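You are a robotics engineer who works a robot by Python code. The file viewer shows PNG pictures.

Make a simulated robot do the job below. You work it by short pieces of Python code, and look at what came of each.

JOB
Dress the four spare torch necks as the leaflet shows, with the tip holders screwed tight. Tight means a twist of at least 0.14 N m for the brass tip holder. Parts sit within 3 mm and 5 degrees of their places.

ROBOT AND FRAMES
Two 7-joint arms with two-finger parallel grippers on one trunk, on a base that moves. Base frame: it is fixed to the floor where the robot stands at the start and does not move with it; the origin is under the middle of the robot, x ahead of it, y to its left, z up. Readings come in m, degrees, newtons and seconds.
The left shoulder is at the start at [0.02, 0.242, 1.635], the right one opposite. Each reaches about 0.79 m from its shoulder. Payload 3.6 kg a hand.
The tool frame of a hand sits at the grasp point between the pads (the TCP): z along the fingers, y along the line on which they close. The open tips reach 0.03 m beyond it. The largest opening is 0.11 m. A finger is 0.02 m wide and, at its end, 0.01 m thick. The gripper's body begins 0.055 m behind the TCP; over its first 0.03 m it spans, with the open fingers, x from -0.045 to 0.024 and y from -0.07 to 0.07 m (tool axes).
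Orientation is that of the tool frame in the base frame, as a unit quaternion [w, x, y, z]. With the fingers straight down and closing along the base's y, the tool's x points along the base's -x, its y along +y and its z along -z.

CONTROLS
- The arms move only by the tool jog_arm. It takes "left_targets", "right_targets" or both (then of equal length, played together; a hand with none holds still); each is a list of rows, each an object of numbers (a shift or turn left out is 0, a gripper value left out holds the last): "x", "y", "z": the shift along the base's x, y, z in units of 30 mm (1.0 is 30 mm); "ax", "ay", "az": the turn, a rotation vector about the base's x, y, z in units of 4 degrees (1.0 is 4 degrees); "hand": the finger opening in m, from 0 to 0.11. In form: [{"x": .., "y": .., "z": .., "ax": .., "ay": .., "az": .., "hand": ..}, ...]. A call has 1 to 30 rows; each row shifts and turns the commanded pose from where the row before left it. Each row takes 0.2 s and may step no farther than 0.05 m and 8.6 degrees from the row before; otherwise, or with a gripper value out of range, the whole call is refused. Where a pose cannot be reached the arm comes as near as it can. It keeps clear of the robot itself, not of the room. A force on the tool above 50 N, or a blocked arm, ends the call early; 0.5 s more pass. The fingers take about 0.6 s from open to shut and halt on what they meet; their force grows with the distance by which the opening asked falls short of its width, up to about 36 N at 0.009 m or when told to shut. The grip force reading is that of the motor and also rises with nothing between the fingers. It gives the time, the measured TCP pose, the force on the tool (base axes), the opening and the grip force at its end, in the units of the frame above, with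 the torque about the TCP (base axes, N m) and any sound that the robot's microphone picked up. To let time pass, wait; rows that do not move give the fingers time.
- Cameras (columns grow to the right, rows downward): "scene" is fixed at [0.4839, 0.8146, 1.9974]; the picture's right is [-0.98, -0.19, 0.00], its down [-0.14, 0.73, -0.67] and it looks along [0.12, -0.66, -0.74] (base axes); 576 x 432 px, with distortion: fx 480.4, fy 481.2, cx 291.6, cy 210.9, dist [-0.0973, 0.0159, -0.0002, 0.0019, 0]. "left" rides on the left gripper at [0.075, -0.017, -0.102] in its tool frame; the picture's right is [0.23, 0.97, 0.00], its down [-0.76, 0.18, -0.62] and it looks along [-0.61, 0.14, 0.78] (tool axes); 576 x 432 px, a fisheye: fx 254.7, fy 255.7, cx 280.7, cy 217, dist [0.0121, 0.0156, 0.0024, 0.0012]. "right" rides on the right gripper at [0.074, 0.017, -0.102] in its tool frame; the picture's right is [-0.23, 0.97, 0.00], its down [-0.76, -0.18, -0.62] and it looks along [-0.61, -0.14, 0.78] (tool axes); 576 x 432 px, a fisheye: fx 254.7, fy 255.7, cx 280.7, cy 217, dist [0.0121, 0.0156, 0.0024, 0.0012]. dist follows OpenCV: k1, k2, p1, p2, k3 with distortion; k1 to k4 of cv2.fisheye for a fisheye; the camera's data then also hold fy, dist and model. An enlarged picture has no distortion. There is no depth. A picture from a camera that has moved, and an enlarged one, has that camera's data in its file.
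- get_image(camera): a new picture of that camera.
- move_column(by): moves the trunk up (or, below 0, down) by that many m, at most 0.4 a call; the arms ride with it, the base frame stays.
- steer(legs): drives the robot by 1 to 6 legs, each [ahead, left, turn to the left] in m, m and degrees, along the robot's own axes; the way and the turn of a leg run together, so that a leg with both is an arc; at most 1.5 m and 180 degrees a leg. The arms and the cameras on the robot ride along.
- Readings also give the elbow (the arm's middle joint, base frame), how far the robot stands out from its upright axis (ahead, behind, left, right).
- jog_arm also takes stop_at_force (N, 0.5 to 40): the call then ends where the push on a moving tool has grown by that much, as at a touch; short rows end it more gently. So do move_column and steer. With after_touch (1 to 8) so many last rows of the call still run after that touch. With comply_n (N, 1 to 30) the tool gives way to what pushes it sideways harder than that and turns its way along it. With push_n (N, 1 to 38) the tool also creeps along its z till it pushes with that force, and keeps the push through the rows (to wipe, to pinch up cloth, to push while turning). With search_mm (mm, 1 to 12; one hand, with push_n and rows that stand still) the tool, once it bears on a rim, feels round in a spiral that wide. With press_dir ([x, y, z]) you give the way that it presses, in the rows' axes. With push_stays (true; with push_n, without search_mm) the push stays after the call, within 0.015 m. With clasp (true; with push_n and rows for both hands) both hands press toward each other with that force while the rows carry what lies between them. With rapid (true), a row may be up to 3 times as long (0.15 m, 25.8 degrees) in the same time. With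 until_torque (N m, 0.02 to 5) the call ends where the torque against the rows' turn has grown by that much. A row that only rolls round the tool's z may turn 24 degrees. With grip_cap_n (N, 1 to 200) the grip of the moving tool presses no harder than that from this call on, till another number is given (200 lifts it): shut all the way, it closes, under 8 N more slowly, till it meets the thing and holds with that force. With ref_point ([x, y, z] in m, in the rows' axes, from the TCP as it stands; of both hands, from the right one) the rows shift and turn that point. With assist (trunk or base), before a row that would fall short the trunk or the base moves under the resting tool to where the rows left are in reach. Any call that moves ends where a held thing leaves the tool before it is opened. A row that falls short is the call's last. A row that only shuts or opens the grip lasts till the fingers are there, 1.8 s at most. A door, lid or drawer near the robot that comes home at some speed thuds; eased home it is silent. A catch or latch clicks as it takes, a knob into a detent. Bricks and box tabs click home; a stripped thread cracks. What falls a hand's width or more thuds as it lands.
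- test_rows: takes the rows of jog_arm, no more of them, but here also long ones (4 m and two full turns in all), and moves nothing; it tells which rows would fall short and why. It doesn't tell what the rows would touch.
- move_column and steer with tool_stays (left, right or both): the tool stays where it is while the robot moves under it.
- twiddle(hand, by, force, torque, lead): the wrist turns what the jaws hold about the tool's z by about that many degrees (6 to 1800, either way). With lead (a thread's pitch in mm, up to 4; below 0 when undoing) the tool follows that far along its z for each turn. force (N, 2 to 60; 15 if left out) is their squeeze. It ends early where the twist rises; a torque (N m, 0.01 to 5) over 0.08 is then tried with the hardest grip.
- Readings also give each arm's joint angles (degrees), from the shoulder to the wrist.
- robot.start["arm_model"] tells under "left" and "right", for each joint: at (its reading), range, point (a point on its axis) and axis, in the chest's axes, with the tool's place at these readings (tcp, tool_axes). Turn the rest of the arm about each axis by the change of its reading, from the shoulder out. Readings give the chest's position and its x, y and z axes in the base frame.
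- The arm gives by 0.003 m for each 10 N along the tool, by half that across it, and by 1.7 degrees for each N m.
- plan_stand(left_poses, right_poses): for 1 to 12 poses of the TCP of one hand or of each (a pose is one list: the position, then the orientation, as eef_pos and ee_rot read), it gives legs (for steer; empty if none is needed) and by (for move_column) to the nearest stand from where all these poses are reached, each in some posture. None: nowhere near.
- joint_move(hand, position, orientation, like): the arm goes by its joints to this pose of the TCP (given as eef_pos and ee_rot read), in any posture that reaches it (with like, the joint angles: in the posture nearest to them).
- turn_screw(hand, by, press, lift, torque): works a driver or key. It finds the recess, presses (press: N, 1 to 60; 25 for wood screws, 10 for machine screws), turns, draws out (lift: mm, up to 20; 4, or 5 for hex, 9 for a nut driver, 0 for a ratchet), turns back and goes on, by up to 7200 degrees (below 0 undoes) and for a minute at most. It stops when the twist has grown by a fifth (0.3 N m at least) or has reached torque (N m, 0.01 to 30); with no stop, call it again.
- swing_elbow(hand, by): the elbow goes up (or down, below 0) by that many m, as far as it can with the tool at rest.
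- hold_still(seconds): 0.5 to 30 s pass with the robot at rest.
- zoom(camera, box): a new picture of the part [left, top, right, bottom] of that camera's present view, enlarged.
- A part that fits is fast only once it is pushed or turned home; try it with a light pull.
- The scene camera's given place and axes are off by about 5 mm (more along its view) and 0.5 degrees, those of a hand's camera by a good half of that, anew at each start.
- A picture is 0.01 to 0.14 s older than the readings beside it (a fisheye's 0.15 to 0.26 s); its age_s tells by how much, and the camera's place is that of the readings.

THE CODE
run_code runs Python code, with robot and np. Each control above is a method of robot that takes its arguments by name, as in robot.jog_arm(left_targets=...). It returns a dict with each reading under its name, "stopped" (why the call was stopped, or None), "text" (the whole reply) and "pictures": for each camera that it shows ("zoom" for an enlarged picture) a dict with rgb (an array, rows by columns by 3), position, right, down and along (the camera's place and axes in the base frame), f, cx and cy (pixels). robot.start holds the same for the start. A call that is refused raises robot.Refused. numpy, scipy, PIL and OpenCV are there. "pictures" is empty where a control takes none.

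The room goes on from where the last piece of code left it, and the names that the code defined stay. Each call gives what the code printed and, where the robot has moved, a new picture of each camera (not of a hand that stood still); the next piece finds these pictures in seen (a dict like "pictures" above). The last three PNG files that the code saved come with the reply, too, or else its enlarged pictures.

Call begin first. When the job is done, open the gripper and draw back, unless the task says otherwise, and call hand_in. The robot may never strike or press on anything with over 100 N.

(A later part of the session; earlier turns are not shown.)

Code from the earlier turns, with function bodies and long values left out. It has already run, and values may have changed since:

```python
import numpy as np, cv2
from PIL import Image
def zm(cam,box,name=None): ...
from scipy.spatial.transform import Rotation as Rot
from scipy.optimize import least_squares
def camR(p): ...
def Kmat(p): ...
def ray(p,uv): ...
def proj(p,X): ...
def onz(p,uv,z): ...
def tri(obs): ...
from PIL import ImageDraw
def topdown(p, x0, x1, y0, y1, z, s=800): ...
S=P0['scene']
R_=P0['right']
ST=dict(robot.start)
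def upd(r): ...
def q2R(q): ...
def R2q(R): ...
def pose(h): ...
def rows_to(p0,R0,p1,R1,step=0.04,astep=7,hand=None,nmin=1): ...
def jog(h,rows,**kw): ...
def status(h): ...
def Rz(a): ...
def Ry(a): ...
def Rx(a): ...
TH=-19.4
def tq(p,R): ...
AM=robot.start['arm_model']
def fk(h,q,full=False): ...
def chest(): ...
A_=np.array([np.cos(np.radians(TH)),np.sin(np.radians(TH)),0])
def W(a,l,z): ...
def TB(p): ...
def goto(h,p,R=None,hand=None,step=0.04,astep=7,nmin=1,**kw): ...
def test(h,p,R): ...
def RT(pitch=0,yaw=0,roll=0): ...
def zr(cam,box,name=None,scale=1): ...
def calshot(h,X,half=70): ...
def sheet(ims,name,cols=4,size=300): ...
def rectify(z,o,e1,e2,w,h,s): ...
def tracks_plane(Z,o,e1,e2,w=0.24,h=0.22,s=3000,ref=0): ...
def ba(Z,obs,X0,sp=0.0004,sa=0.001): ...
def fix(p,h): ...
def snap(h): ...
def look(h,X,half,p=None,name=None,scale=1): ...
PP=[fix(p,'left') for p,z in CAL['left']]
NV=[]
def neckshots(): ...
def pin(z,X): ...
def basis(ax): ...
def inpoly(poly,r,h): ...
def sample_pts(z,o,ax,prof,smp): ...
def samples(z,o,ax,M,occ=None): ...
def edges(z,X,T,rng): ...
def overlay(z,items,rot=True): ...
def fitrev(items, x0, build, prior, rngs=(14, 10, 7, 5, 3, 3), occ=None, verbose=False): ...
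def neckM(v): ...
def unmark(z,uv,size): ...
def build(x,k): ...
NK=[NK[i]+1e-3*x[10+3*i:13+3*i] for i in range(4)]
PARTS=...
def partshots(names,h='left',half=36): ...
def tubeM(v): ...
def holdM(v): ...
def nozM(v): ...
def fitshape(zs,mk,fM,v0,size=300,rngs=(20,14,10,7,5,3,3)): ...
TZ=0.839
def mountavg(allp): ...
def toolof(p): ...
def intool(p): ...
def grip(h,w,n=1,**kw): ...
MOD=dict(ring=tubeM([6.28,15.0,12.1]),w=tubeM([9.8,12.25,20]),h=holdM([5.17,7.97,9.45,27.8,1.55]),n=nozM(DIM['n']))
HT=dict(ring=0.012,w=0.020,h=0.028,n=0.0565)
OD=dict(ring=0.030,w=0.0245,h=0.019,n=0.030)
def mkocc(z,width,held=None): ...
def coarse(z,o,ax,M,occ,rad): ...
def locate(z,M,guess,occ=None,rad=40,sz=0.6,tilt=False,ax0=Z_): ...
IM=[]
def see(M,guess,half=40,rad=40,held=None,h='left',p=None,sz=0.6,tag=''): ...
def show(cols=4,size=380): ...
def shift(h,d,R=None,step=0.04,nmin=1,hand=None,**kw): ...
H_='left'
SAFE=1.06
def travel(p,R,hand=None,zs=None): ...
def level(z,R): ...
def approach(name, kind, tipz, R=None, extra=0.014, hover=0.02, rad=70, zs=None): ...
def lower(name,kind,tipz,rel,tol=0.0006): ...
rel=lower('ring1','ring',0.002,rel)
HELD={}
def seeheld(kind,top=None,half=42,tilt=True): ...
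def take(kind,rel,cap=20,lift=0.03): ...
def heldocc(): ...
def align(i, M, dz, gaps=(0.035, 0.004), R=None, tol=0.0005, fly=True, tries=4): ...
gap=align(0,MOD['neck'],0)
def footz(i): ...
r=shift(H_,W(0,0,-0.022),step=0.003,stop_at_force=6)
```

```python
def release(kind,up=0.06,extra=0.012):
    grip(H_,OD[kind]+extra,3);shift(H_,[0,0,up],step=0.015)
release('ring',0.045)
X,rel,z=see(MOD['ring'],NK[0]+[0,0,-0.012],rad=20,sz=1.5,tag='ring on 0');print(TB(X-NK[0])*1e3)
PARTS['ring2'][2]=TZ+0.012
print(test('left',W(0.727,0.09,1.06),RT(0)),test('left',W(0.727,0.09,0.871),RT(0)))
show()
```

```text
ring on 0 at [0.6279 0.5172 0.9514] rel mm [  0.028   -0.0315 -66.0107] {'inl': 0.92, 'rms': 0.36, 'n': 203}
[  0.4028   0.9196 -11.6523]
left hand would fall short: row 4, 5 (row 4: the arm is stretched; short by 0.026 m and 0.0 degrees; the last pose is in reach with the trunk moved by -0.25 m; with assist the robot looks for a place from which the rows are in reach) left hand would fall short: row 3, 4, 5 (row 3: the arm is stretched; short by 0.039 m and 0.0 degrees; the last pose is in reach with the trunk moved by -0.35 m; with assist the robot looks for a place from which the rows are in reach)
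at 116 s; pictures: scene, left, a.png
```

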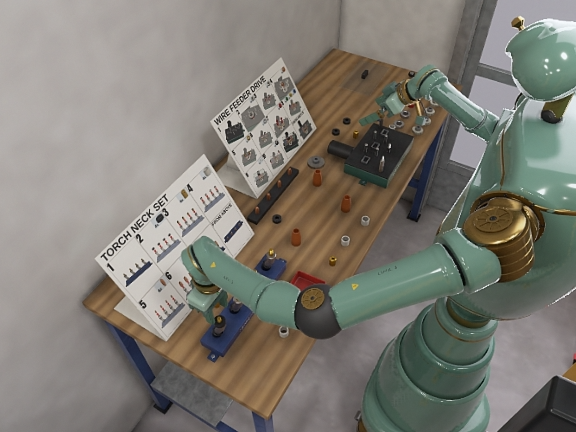

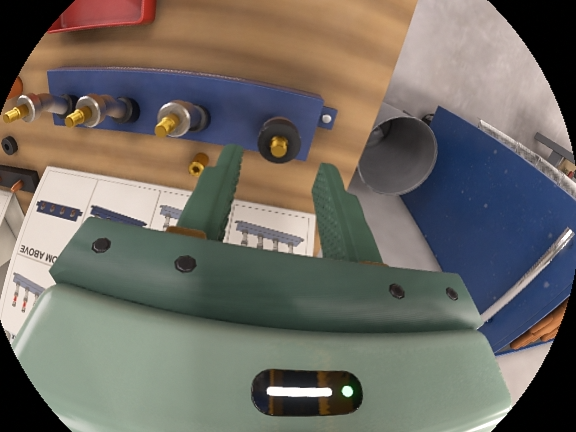

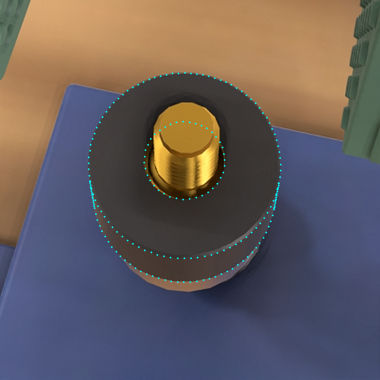

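```python
travel(W(0.55,0.38,1.15),RT(20))
for hand,pp in (('left',(1.0,0.22,0.875)),('right',(1.0,0.22,0.875)),('left',(0.76,-0.45,0.87)),('left',(0.80,-0.12,0.89))):
    print(hand,pp,robot.plan_stand(**{hand+'_poses':[tq(W(*pp),RT(0))]})['text'])
for R,pp in ((RT(0,90),(0.36,-0.42,1.05)),):
    print(test('right',W(*pp),R))
goto('right',W(0.40,-0.40,1.10),RT(10,70))
status('right')
```

```text
left (1.0, 0.22, 0.875) legs: [[0.225, 0.0, 0.0], [0.0, 0.0, -60.0]]
by: -0.2
right (1.0, 0.22, 0.875) legs: [[0.225, 0.0, 0.0], [0.0, 0.0, 60.0]]
by: -0.2
left (0.76, -0.45, 0.87) legs: [[0.225, -0.525, 0.0]]
by: -0.2
left (0.8, -0.12, 0.89) legs: [[0.225, -0.225, 0.0]]
by: -0.2
every row is in reach
right p [ 0.2419 -0.511   1.0997] F [-0.4, -0.2, -0.3] T [-0.02, 0.04, 0.01] w 0.1099 gf 0.0 j [-21.0, 61.5, 29.3, 107.9, 116.2, -119.9, -24.9]
at 121 s; pictures: scene, right, left
```

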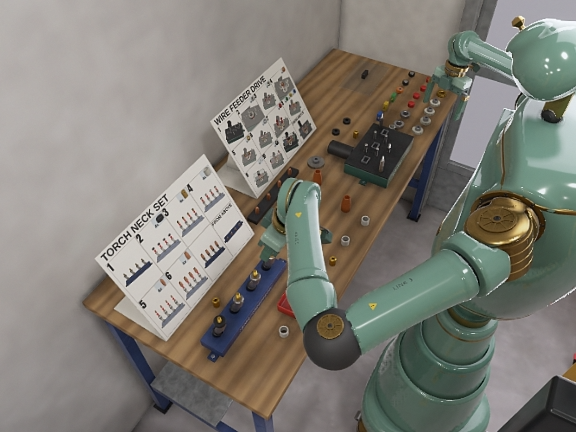

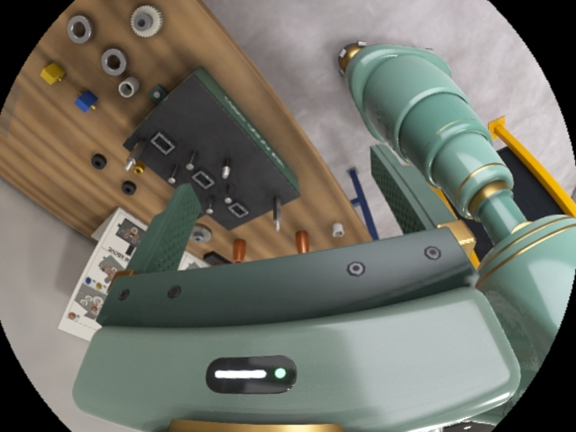

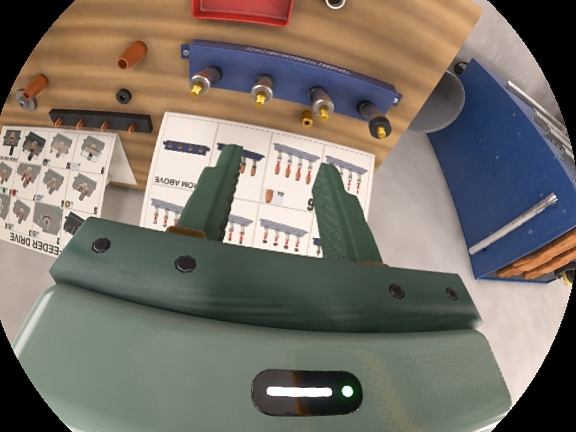

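```python
grip('right',0.02,3)
goto('right',W(0.27,-0.40,1.05),RT(10,50))
print(test('right',W(0.25,-0.40,0.78),RT(25,50)))
goto('right',W(0.25,-0.40,0.78),RT(25,50))
status('right')
upd(robot.hold_still(seconds=0.5));pr=snap('right')
Image.fromarray(pr['rgb']).resize((1152,864),Image.BICUBIC).save('a.png')
zm('scene',[120,330,300,432],'b.png')
```

```text
every row is in reach
goto err 0.0033 0.76 []
right p [ 0.1058 -0.4588  0.7803] F [0.3, -0.4, -0.1] T [-0.01, 0.01, 0.03] w 0.0206 gf 0.0 j [-15.7, 17.4, 44.5, 64.1, 77.8, -88.3, -86.6]
at 126 s; pictures: scene, right, a.png, b.png
```

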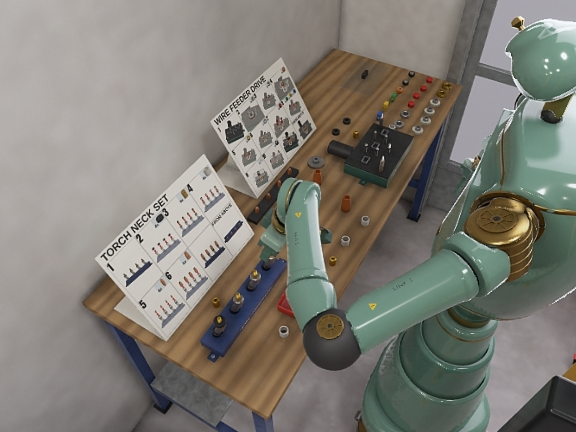

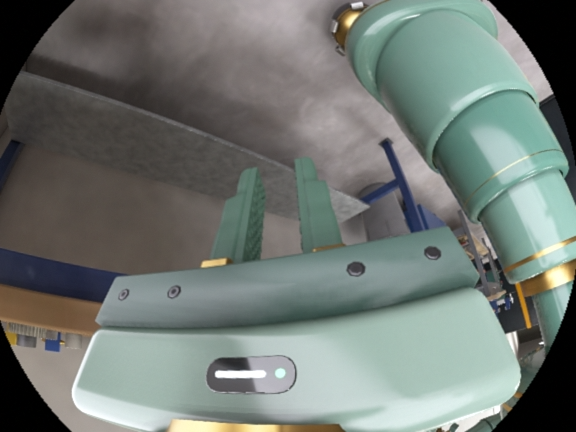

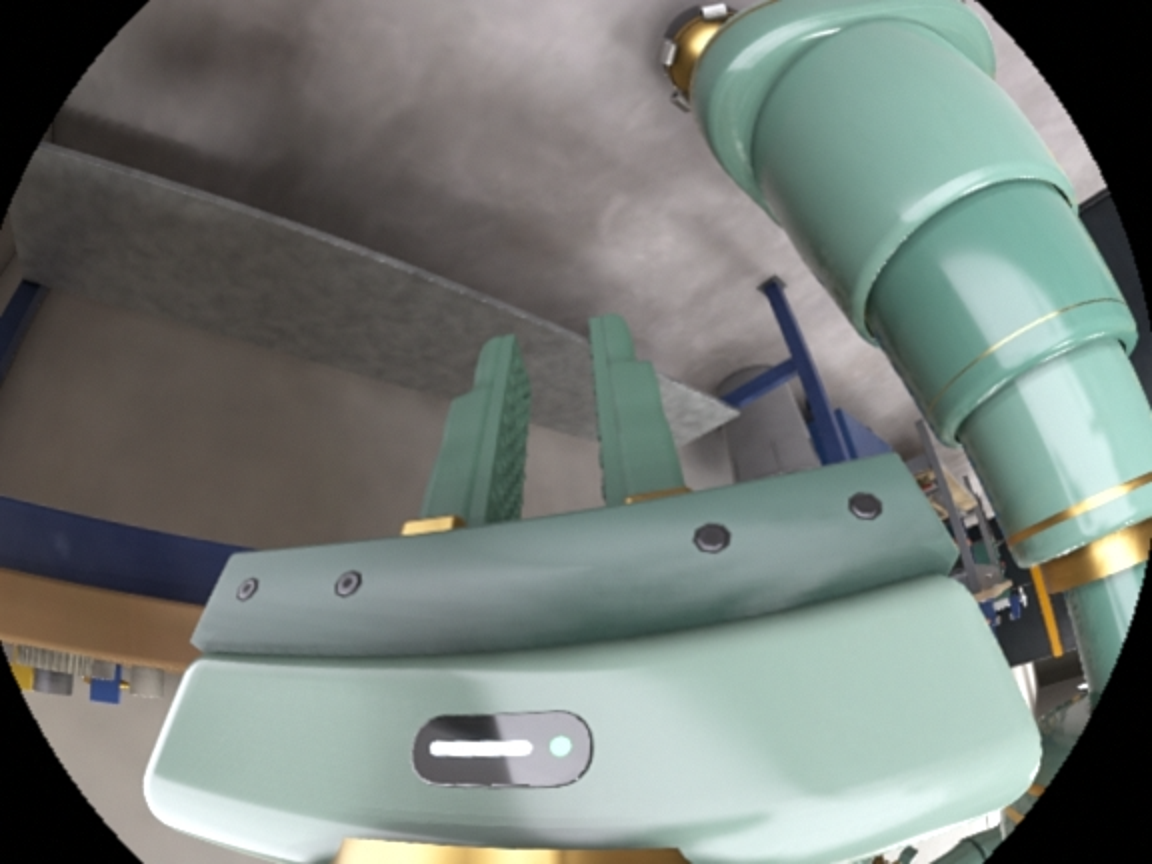

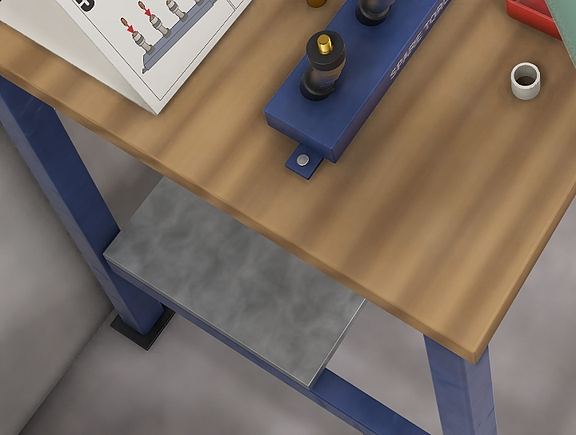

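```python
def colr(p,uv,c=None):
    c=np.array(ST['robot x, y, heading'][:2]) if c is None else c
    d=ray(p,uv);o=p['position'];t=((c-o[:2])@d[:2])/(d[:2]@d[:2]);X=o+t*d
    return round(float(np.linalg.norm(X[:2]-c)),3),round(float(X[2]),3)
for uv in[(700,110),(790,240),(858,335),(930,415),(950,445),(1015,560),(1040,590),(1100,690)]: print(uv,colr(pr,np.array(uv)/2))
for uv in[(0,498),(240,548),(0,570),(0,640)]:
    d=ray(pr,np.array(uv)/2);
    for a in(0.425,0.45):
        t=(a-pr['position']@A_)/(d@A_);print(uv,TB(pr['position']+t*d),end=' ')
    print()
for uv in[(362,415),(392,350),(410,322),(432,270),(435,230),(450,190)]: print(uv,colr(S,uv))
print('table edge',TB(onz(PP[-1],(505,33),TZ)),TB(onz(NV[5][0],(437,160),TZ)),TB(onz(NV[5][0],(465,60),TZ)))
goto('right',W(0.27,-0.40,1.05),RT(10,50))
goto('right',W(0.42,-0.33,1.30),RT(50,10))
status('right')
```

```text
(700, 110) (0.194, -0.009)
(790, 240) (0.177, 0.366)
(858, 335) (0.155, 0.537)
(930, 415) (0.117, 0.659)
(950, 445) (0.109, 0.697)
(1015, 560) (0.085, 0.83)
(1040, 590) (0.07, 0.866)
(1100, 690) (0.038, 0.974)
(0, 498) [ 0.425  -0.5798  0.7783] (0, 498) [ 0.45   -0.5902  0.772 ] 
(240, 548) [ 0.425  -0.4595  0.7786] (240, 548) [ 0.45   -0.4581  0.7724] 
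(0, 570) [ 0.425  -0.5712  0.8092] (0, 570) [ 0.45   -0.5807  0.806 ] 
(0, 640) [ 0.425  -0.5653  0.8379] (0, 640) [ 0.45   -0.5743  0.8376] 
(362, 415) (0.185, -0.199)
(392, 350) (0.158, 0.469)
(410, 322) (0.135, 0.674)
(432, 270) (0.129, 0.955)
(435, 230) (0.155, 1.112)
(450, 190) (0.153, 1.25)
table edge [0.4546 0.6168 0.839 ] [0.4217 0.4255 0.839 ] [0.424  0.2889 0.839 ]
right p [ 0.2862 -0.4495  1.2994] F [-0.7, 0.4, -0.5] T [0.03, 0.01, 0.01] w 0.0206 gf 0.0 j [-30.0, 55.5, 65.1, 139.2, 110.2, -96.3, 38.5]
at 130 s; pictures: scene, right
```

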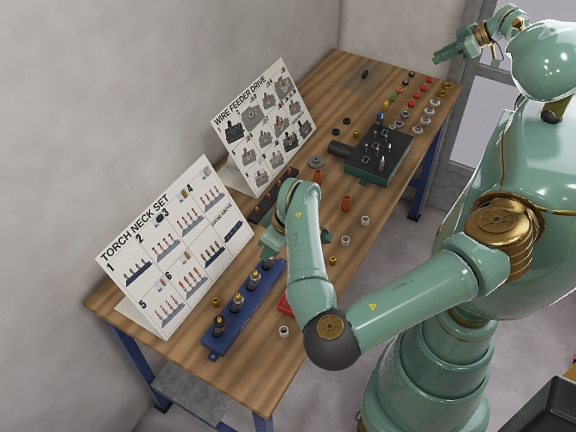

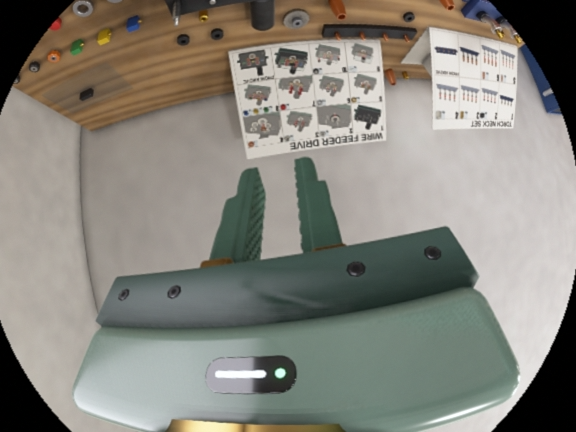

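```python
def base():
    x,y,hd=ST['robot x, y, heading'];t=TB([x,y,0]);return np.array([t[0],t[1],hd-TH])
def base_to(a,l,hd=0,**kw):
    b=base();d=W(a-b[0],l-b[1],0);h=np.radians(b[2]+TH)
    legs=[];v=[float(d[0]*np.cos(h)+d[1]*np.sin(h)),float(-d[0]*np.sin(h)+d[1]*np.cos(h)),0.]
    if np.hypot(v[0],v[1])>0.008: legs.append(v)
    if abs(hd-b[2])>1.5: legs.append([0.,0.,float(hd-b[2])])
    if legs:
        r=upd(robot.steer(legs=legs,**kw))
        if r['stopped']: print('STEER STOP',r['stopped'])
    print('base',base(),'chest',TB(ST['chest position']),'out',ST['stands out'])
goto('left',W(0.52,0.36,1.20),RT(15))
r=upd(robot.move_column(by=-0.07));print(r['stopped'],TB(ST['chest position']),ST['chest axes'])
base_to(0.24,0.0)
status('left');print(test('left',W(0.727,0.09,1.04),RT(0)),test('left',W(0.727,0.09,0.871),RT(0)))
```

```text
None [0.1219 0.102  1.311 ] [[0.9415, -0.3319, -0.0588], [0.3325, 0.9431, 0.0], [0.0554, -0.0196, 0.9983]]
base [ 0.2412  0.0009 -0.1   ] chest [0.2618 0.0025 1.3123] out [0.449, 0.29, 0.568, 0.579]
left p [0.7094 0.024  1.1297] F [0.2, 0.7, 0.7] T [-0.02, -0.01, 0.01] w 0.0422 gf 0.1 j [85.3, 61.3, -80.0, 124.7, 108.9, -105.9, 96.2]
every row is in reach every row is in reach
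at 134 s; pictures: scene, right, left
```

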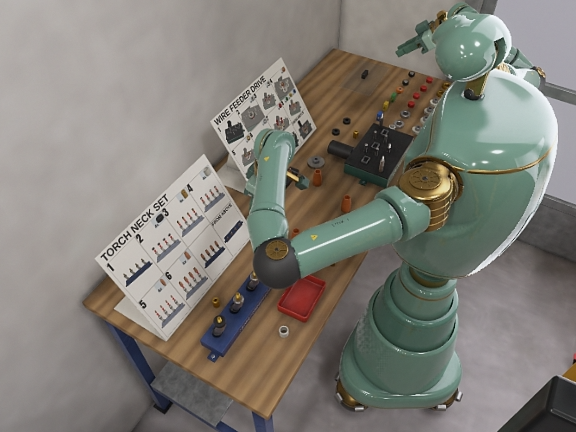

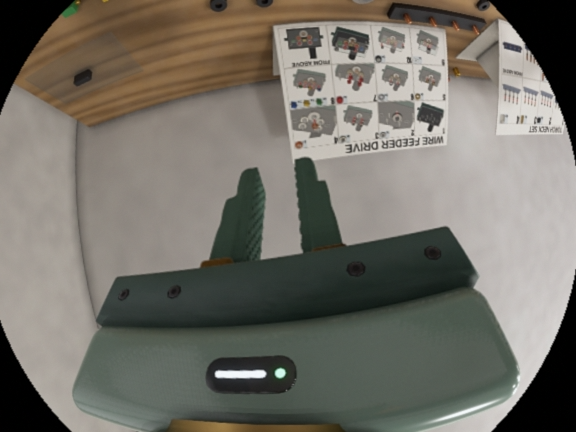

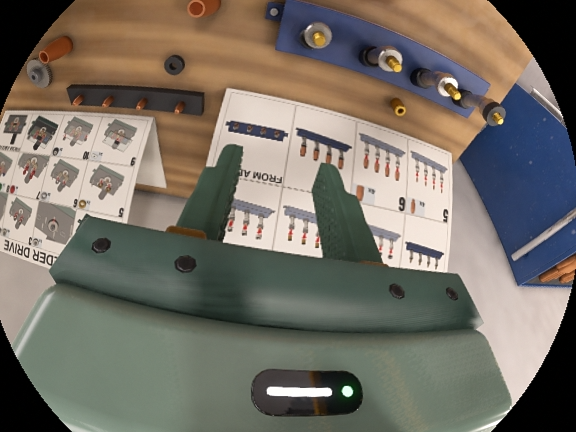

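```python
SAFE=1.04
def pick(name,kind,tipz,cap=20,R=None,lift=0.03,**kw):
    rel=approach(name,kind,tipz,R,**kw)
    rel=lower(name,kind,tipz,rel,tol=0.0008)
    if np.linalg.norm(rel[:2])>0.002: raise RuntimeError('not centred')
    take(kind,rel,cap,lift)
pick('ring2','ring',0.002)
show()
```

```text
ring2 at [0.7258 0.0914 0.8522] rel mm [ -2.819    3.0279 -48.2741] {'inl': 0.99, 'rms': 0.3, 'n': 203}
ring2 at [0.7244 0.0917 0.8508] rel mm [ -0.1245  -0.833  -49.0851] {'inl': 0.97, 'rms': 0.34, 'n': 203}
ring2 low at [0.7254 0.0917 0.8512] rel mm [ -0.5925  -0.3307 -19.4651] {'inl': 0.95, 'rms': 0.39, 'n': 203}
left p [ 0.7147 -0.154   0.8711] F [0.1, 0.4, 0.1] T [-0.01, -0.02, 0.02] w 0.0443 gf 0.0 j [63.0, 16.3, -88.1, 68.1, 90.2, -86.9, 80.7]
left p [ 0.7148 -0.1537  0.8708] F [0.1, -0.7, 0.0] T [0.02, 0.02, 0.02] w 0.028 gf 18.3 j [63.0, 16.3, -88.1, 68.0, 90.2, -86.9, 80.6]
held top [ 0.5908  0.2383 19.4609] foot [ 0.5585  0.2736 31.4608] tilt [ 0.1542 -0.1687] {'inl': 0.99, 'rms': 0.3, 'n': 143} w 0.028 gf 17.7
at 145 s; pictures: scene, left, a.png
```

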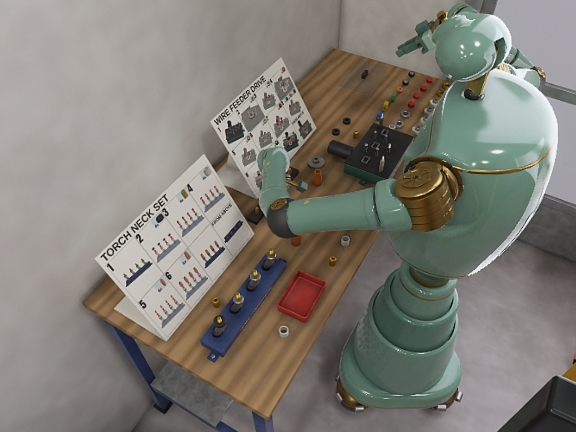

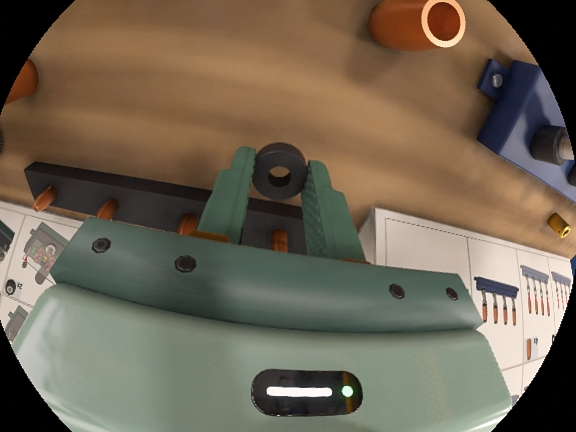

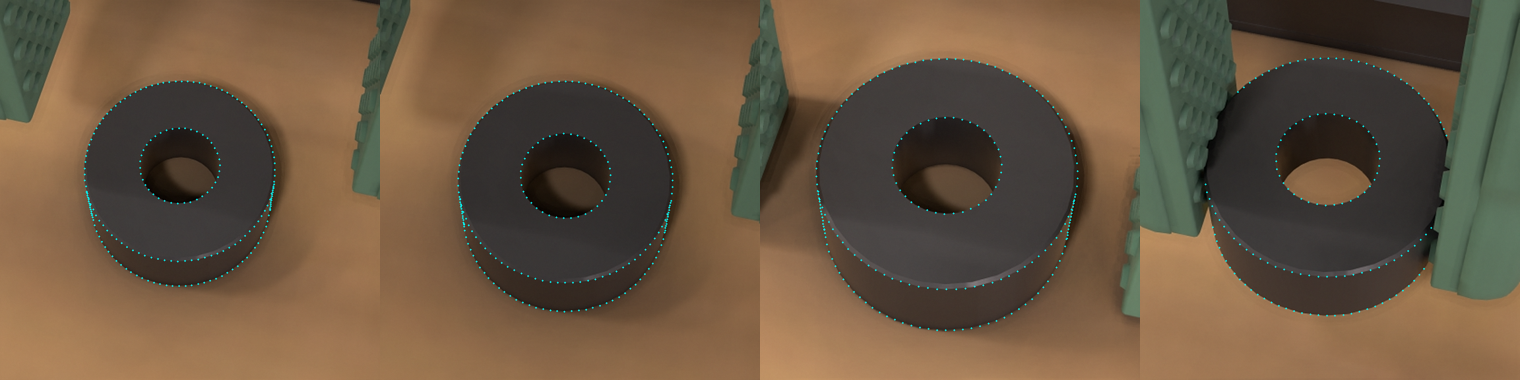

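```python
LAST={}
def align(i,M,dz,gaps=(0.035,0.004),R=None,tol=0.0007,fly=True,tries=4):
    R=RT(0) if R is None else R
    T=NK[i]+[0,0,dz]
    if fly: travel(T+[0,0,gaps[0]]-R@HELD['foot'],R,zs=max(SAFE,T[2]+gaps[0]+HELD['foot'][2]))
    for gi,g in enumerate(gaps):
        last=gi==len(gaps)-1
        for k in range(tries):
            X,rel,z=see(M,T,half=44,rad=20,held=heldocc(),tag='neck%d'%i)
            Rt=toolof(z)[1];d=rel+[0,0,g]-Rt@HELD['foot']
            print('    off mm',TB(d)*1e3,'tilt',np.degrees(TB(Rt@HELD['ax'])[:2]))
            if not last:
                if np.linalg.norm(d[:2])>0.006: raise RuntimeError('far off')
                shift(H_,d+[0,0,gaps[gi+1]-g],level(z,R),step=0.015,stop_at_force=6);break
            if np.linalg.norm(d[:2])<tol or k==tries-1: break
            shift(H_,d+[0,0,-0.0012*(k%2*2-1)*-1],stop_at_force=6)
    LAST['d']=d*[1,1,0]
    return g-d[2]
def put_ring(i):
    gap=align(i,MOD['neck'],0)
    shift(H_,LAST['d']+[0,0,-gap-0.004],step=0.004,stop_at_force=6)
    r=shift(H_,W(0,0,-0.023),step=0.003,stop_at_force=6);f=footz(i)
    if f>-0.0222: raise RuntimeError('not down')
    release('ring',0.045)
    X,rel,z=see(MOD['ring'],NK[i]+[0,0,-0.012],rad=20,sz=1.5,tag='ring on %d'%i);print(TB(X-NK[i])*1e3)
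put_ring(1);show()
```

```text
neck1 at [0.6277 0.4374 0.9634] rel mm [ -0.8938   0.2183 -65.5046] {'inl': 0.91, 'rms': 0.38, 'n': 187}
    off mm [-0.5346  0.0346  0.9597] tilt [-0.5166 -0.0032]
neck1 at [0.6281 0.4369 0.9635] rel mm [  0.0321  -0.1885 -36.4104] {'inl': 0.97, 'rms': 0.37, 'n': 103}
    off mm [ 0.7954 -0.423  -0.9536] tilt [ 0.2191 -0.0967]
neck1 at [0.6276 0.4379 0.963 ] rel mm [ -0.4766  -0.0759 -33.414 ] {'inl': 0.95, 'rms': 0.35, 'n': 103}
    off mm [ 0.2216 -0.3474  2.044 ] tilt [ 0.1004 -0.1649]
STOPPED: stopped in row 6 (left hand): the force on the tool changed by as much as was asked; the commanded pose now lies on the row's line, as far along as the tool got
foot vs stud top mm [  0.5964   0.1074 -14.7548] F [0.8382 0.9313 0.2   ]
Traceback (most recent call last):
  File "code33", line 27, in <module>
    put_ring(1);show()
    ~~~~~~~~^^^
  File "code33", line 24, in put_ring
    if f>-0.0222: raise RuntimeError('not down')
                  ^^^^^^^^^^^^^^^^^^^^^^^^^^^^^^
RuntimeError: not down
at 155 s; pictures: scene, left, 336_zoom.png, 340_zoom.png, 344_zoom.png
```

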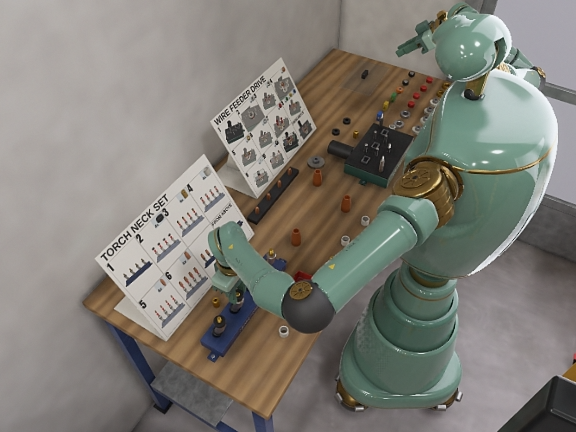

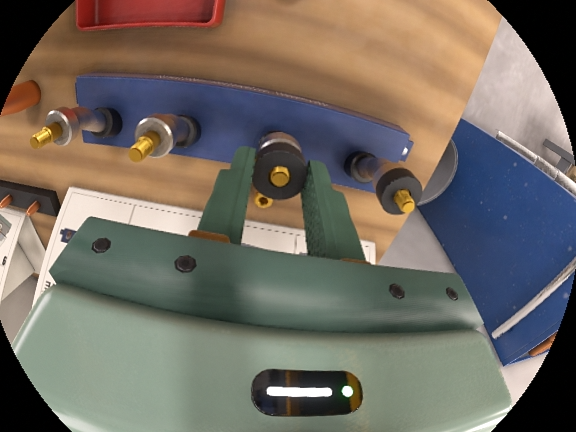

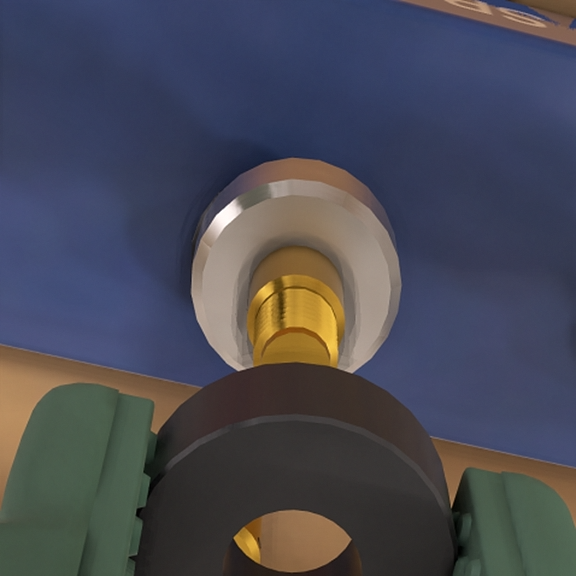

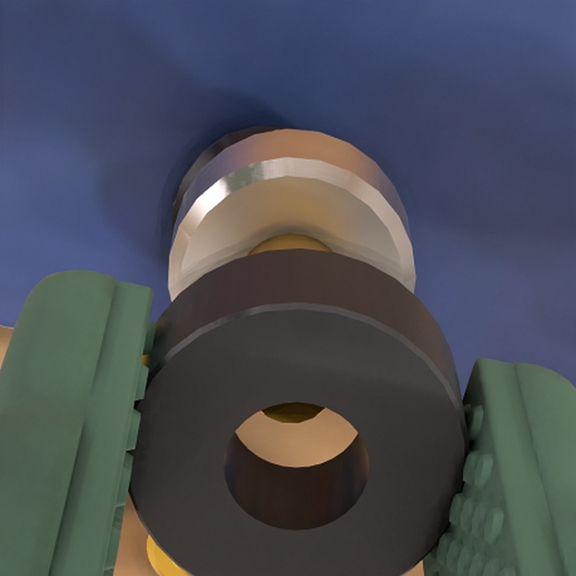

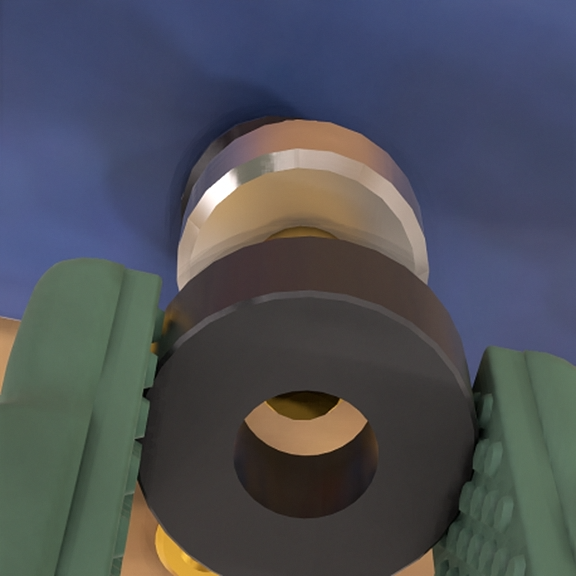

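```python
IM.clear()
def sink(i,target,force=6,tries=3,tol=0.0014,step=0.003):
    # go down till the held foot is at target (relative to the stud top); repeats after a passing bump
    f=footz(i)
    for k in range(tries):
        r=shift(H_,[0,0,target-f-0.003],step=step,stop_at_force=force);f0=f;f=footz(i)
        if f<target+tol or (k>0 and f>f0-0.0008): break
    return f
seeheld('ring')
f=sink(1,-0.0238)
seeheld('ring')
if f<-0.0222:
    release('ring',0.045)
    X,rel,z=see(MOD['ring'],NK[1]+[0,0,-0.012],rad=20,sz=1.5,tag='ring on 1');print(TB(X-NK[1])*1e3)
show()
```

```text
held top [ 0.5225  0.2584 19.5667] foot [ 0.536   0.2822 31.5667] tilt [-0.0646 -0.1134] {'inl': 0.98, 'rms': 0.47, 'n': 143} w 0.028 gf 18.3
foot vs stud top mm [  0.639    0.1178 -14.8516] F [1.7097 1.7683 0.4   ]
STOPPED: stopped in row 4 (left hand): the force on the tool changed by as much as was asked; the commanded pose now lies on the row's line, as far along as the tool got
foot vs stud top mm [  0.6743   0.8618 -24.6411] F [2.9346 0.3973 1.1   ]
held top [ 0.4448  0.2817 19.7813] foot [ 0.4536  0.3237 31.7812] tilt [-0.042  -0.2007] {'inl': 0.89, 'rms': 0.45, 'n': 142} w 0.028 gf 18.1
ring on 1 at [0.6283 0.4375 0.9511] rel mm [  0.1781   0.5263 -63.785 ] {'inl': 0.88, 'rms': 0.4, 'n': 204}
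[  0.806    0.9676 -12.0852]
at 160 s; pictures: scene, left, a.png
```

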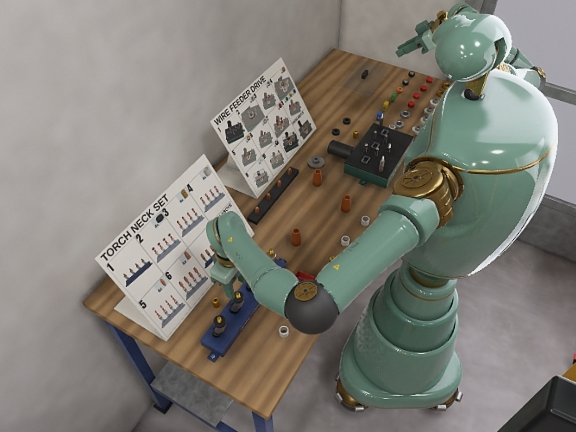

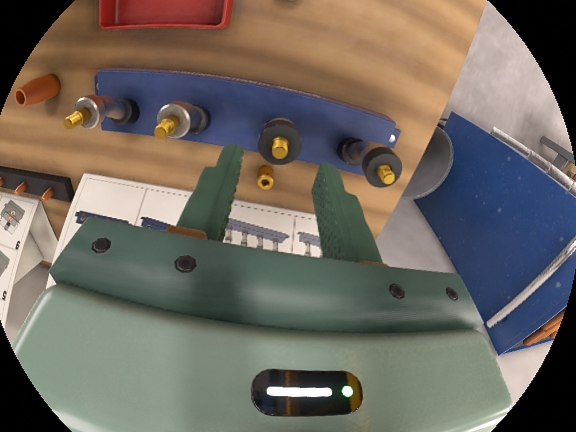

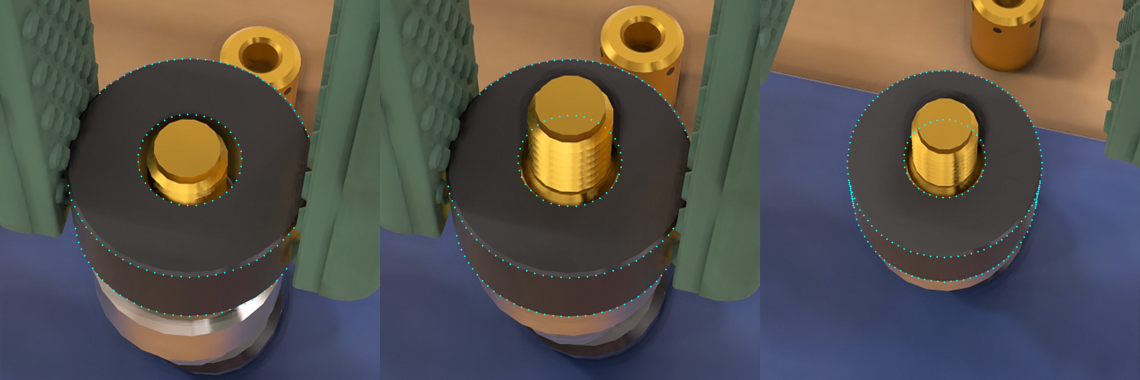

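```python
for uv in[(110,58),(106,5)]: print(TB(onz(R_,uv,0)))
print(TB(onz(S,(428,203),0)),TB(onz(S,(470,222),0)),TB(onz(S,(415,220),0)))
travel(W(0.58,0.22,1.15),RT(10))
print(test('right',W(0.55,-0.22,1.12),RT(0)))
goto('right',W(0.55,-0.22,1.12),RT(0),hand=0.04)
print(test('left',W(0.56,0.15,1.25),RT(45,-90)))
goto('left',W(0.56,0.15,1.25),RT(45,-90))
upd(robot.hold_still(seconds=0.5));pg=snap('left');status('left');status('right')
zg=look('left',pose('right')[0]+[0,0,0.1],110,pg)
pt,Rt=pose('right')
I=Image.fromarray(zg['rgb']);d=ImageDraw.Draw(I)
for x_ in np.arange(-0.1,0.121,0.02):
    for z_ in np.arange(-0.22,0.031,0.02):
        u,v=pin(zg,pt+Rt@[x_,0,z_]);d.ellipse([u-1.5,v-1.5,u+1.5,v+1.5],fill='red' if abs(x_)<1e-6 or abs(z_)<1e-6 else 'yellow')
I.rotate(180).resize((900,900),Image.BICUBIC).save('a.png')
```

```text
[ 0.3716 -1.0346  0.    ]
[ 0.0887 -1.0404  0.    ]
[ 0.4478 -1.0799  0.    ] [ 0.1942 -1.0604 -0.    ] [ 0.4676 -0.9193  0.    ]
right hand would fall short: row 1, 2, 3, 4 (row 1: joint 4 at its end (1 is at the shoulder); short by 0.027 m and 5.0 degrees; another posture of the arm reaches the last pose; with assist the robot looks for a place from which the rows are in reach)
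goto err 0.2084 43.75 ['right hand out of reach, approached as far as the arm can: row 2 (row 2: joint 4 at its end (1 is at the shoulder); short by 0.028 m and 6.0 degrees)']
every row is in reach
left p [ 0.5791 -0.0447  1.2496] F [-1.1, 0.1, 0.4] T [0.01, -0.02, 0.01] w 0.0418 gf 0.1 j [68.1, 63.5, -43.9, 133.3, 139.9, -86.1, 3.5]
right p [ 0.3908 -0.5658  1.2156] F [-0.3, 0.3, -0.3] T [-0.04, 0.01, 0.0] w 0.0406 gf 0.2 j [-43.7, 61.4, 71.8, 143.9, 108.7, -91.6, 46.4]
at 167 s; pictures: scene, right, left, a.png
```

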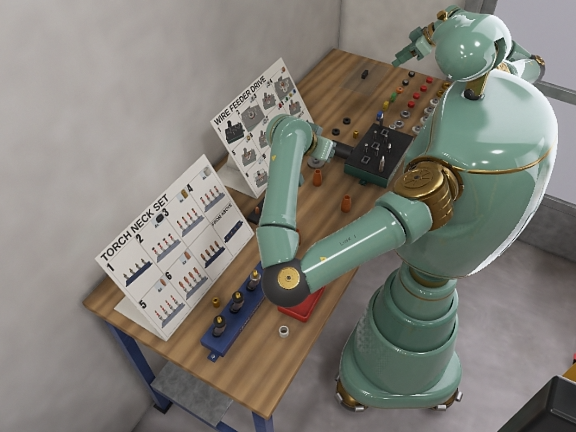

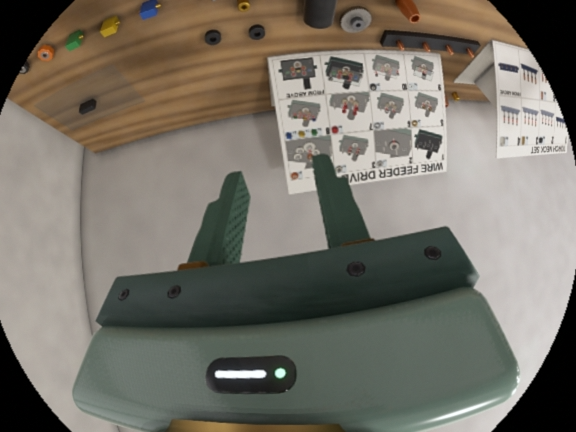

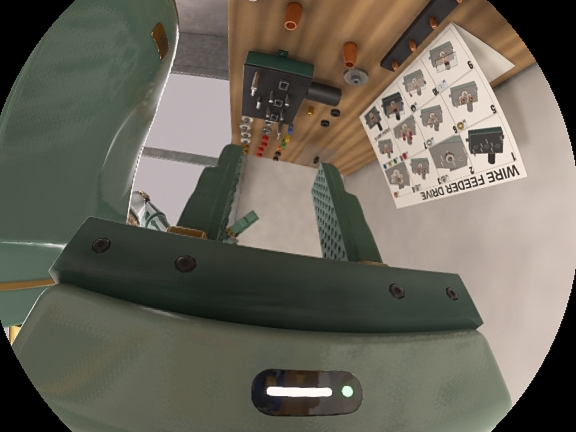

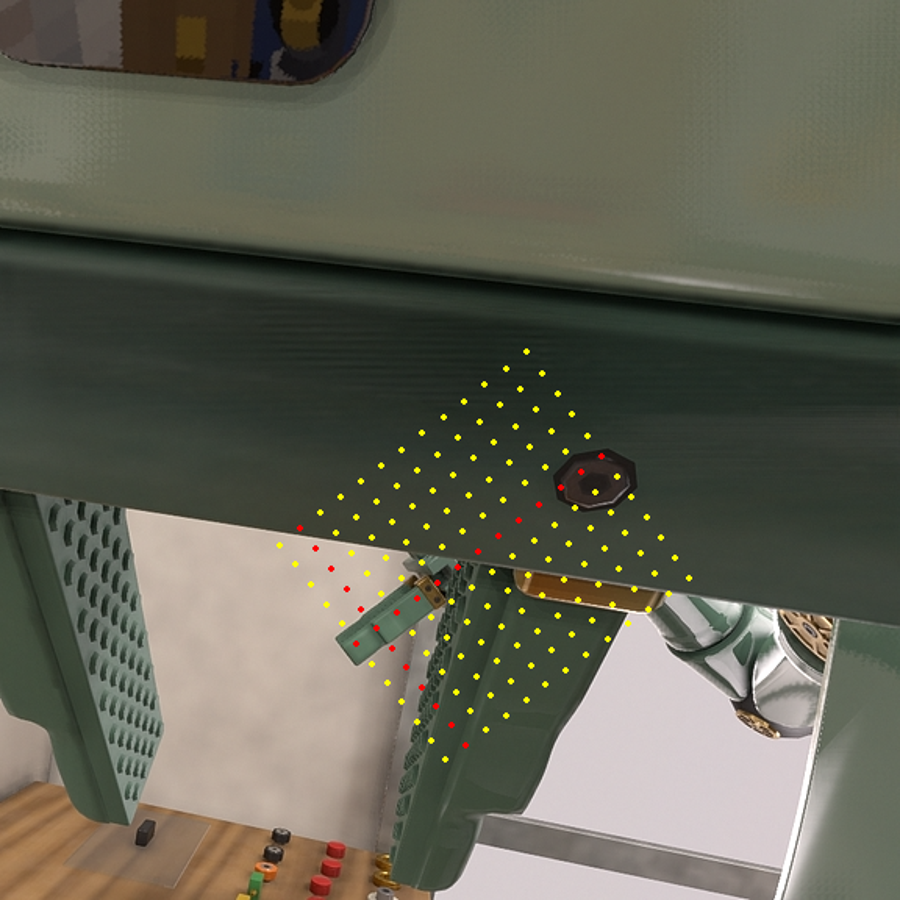

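```python
def ik(h,p,R,q0,c=None,C=None,wq=0.002,elb=None):
    if c is None: c,C=chest()
    lim=np.array(AM[h]['range'])+[3,-3]
    def res(q):
        pp,RR,pts=fk(h,q,True)
        e=np.r_[(c+C@pp-p)*100,Rot.from_matrix(C@RR@R.T).as_rotvec()*20,(q-q0)*wq]
        return e if elb is None else np.r_[e,elb(c+C@pts[3])]
    s=least_squares(res,np.clip(q0,lim[:,0]+.1,lim[:,1]-.1),bounds=(lim[:,0],lim[:,1]))
    pp,RR,pts=fk(h,s.x,True)
    return s.x,float(np.linalg.norm(s.fun[:6])),[c+C@x for x in pts]
pR,RR=W(0.72,-0.24,1.15),RT(40)
q,e,pts=ik('right',pR,RR,np.array([25,15,-5,110,50,-110,60.]));print(q,e,TB(pts[3]))
r=upd(robot.joint_move(hand='right',position=[float(v) for v in pR],orientation=R2q(RR),like=[float(v) for v in q]));print(r['stopped']);status('right');print(TB(ST['right_elbow']),ST['stands out'])
t=test('left',W(0.64,0.15,1.27),RT(72,-88));print(t)
if 'every' in t: goto('left',W(0.64,0.15,1.27),RT(72,-88))
def outline(axis,name):
    upd(robot.hold_still(seconds=0.5));pg=snap('left');pt,Rt=pose('right')
    zg=look('left',pt+Rt@[0,0,-0.1],95,pg)
    e1=Rt[:,axis];e2=Rt[:,2];im,_=rectify(zg,pt+Rt@[0,0,-0.11],e1,e2,0.30,0.30,3000)
    I=Image.fromarray(im);d=ImageDraw.Draw(I)
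    for x_ in np.arange(-0.14,0.141,0.02):
        d.text((450+x_*3000-8,2),'%d'%round(x_*1e3),fill='yellow')
        for z_ in np.arange(-0.24,0.031,0.02):
            u,v=450+x_*3000,450+(z_+0.11)*3000;d.ellipse([u-2,v-2,u+2,v+2],fill='red' if abs(x_)<1e-6 or abs(z_)<1e-6 else 'yellow');d.text((2,v-5),'%d'%round(z_*1e3),fill='yellow')
    I.save(name);print('view dir in right tool',Rt.T@(pt-zg['position']))
outline(0,'a.png')
```

```text
[  30.7546   -2.054     0.8976  127.6185   63.0824 -153.6136   62.5906] 0.0024129517843236863 [ 0.4496 -0.23    1.0471]
None
right p [ 0.5995 -0.4649  1.1486] F [0.4, 0.5, -0.9] T [-0.02, -0.01, 0.0] w 0.0406 gf 0.1 j [51.7, 49.5, -43.0, 127.6, 78.7, -114.7, 92.5]
[ 0.4529 -0.4656  1.1804] [0.509, 0.29, 0.586, 0.541]
every row is in reach
view dir in right tool [-0.0184 -0.5029  0.1286]
at 173 s; pictures: scene, right, left, a.png
```

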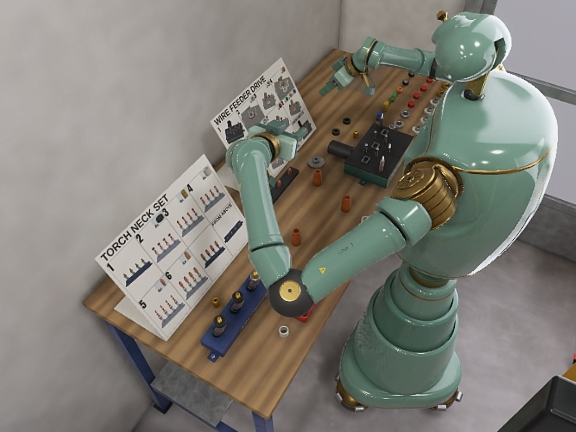

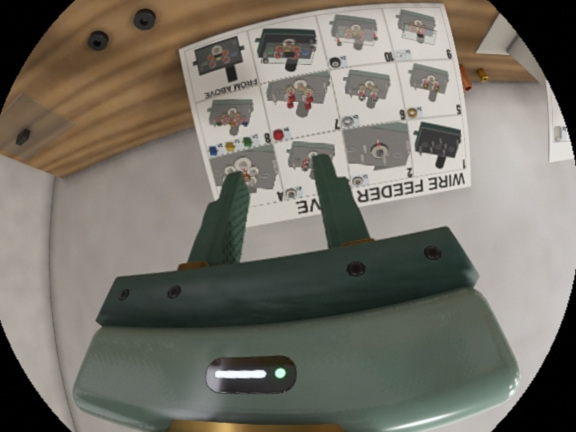

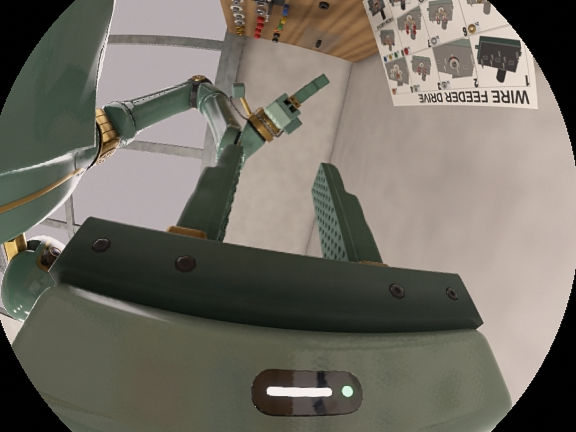

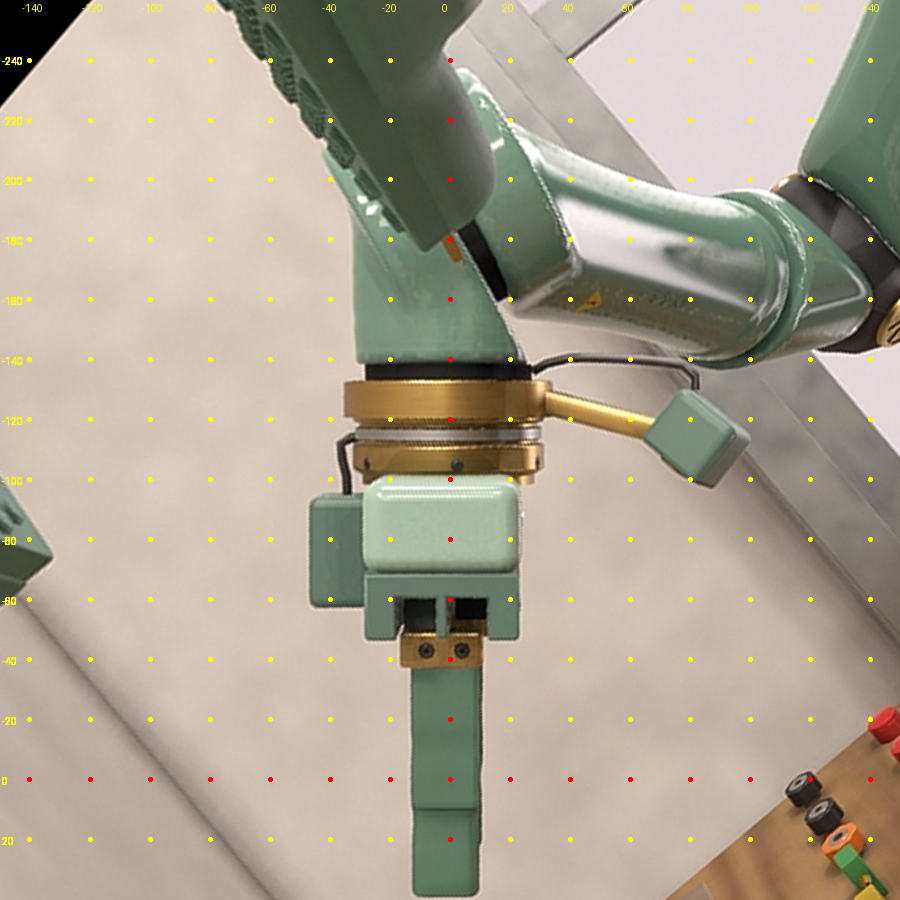

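```python
t=test('right',W(0.72,-0.27,1.17),RT(85));print(t)
if 'every' in t: goto('right',W(0.72,-0.27,1.17),RT(85),hand=0.01)
r=upd(robot.swing_elbow(hand='right',by=-0.12));status('right');print(TB(ST['right_elbow']),ST['stands out'])
goto('left',W(0.68,0.16,1.22),RT(30,-30))
t=test('left',W(0.86,0.10,1.24),RT(25,10));print(t)
if 'every' in t: goto('left',W(0.86,0.10,1.24),RT(25,10))
upd(robot.hold_still(seconds=0.5));B1=snap('left');status('left')
zb1=look('left',W(0.95,0.15,0.86),80,B1,'a.png',1.5)
```

```text
every row is in reach
right p [ 0.5891 -0.4927  1.1711] F [-0.5, -0.2, 0.4] T [-0.01, 0.02, -0.01] w 0.0106 gf 0.1 j [4.8, 30.1, -9.1, 136.0, 9.6, -60.9, 51.4]
[ 0.3145 -0.3918  1.0387] [0.512, 0.29, 0.579, 0.464]
goto err 0.0032 0.33 []
every row is in reach
left p [ 0.8433 -0.1923  1.2388] F [0.3, -0.3, 0.7] T [0.0, -0.03, 0.0] w 0.0418 gf 0.0 j [99.3, 15.1, -80.3, 67.8, 104.8, -110.4, 96.4]
at 180 s; pictures: scene, right, left, a.png
```

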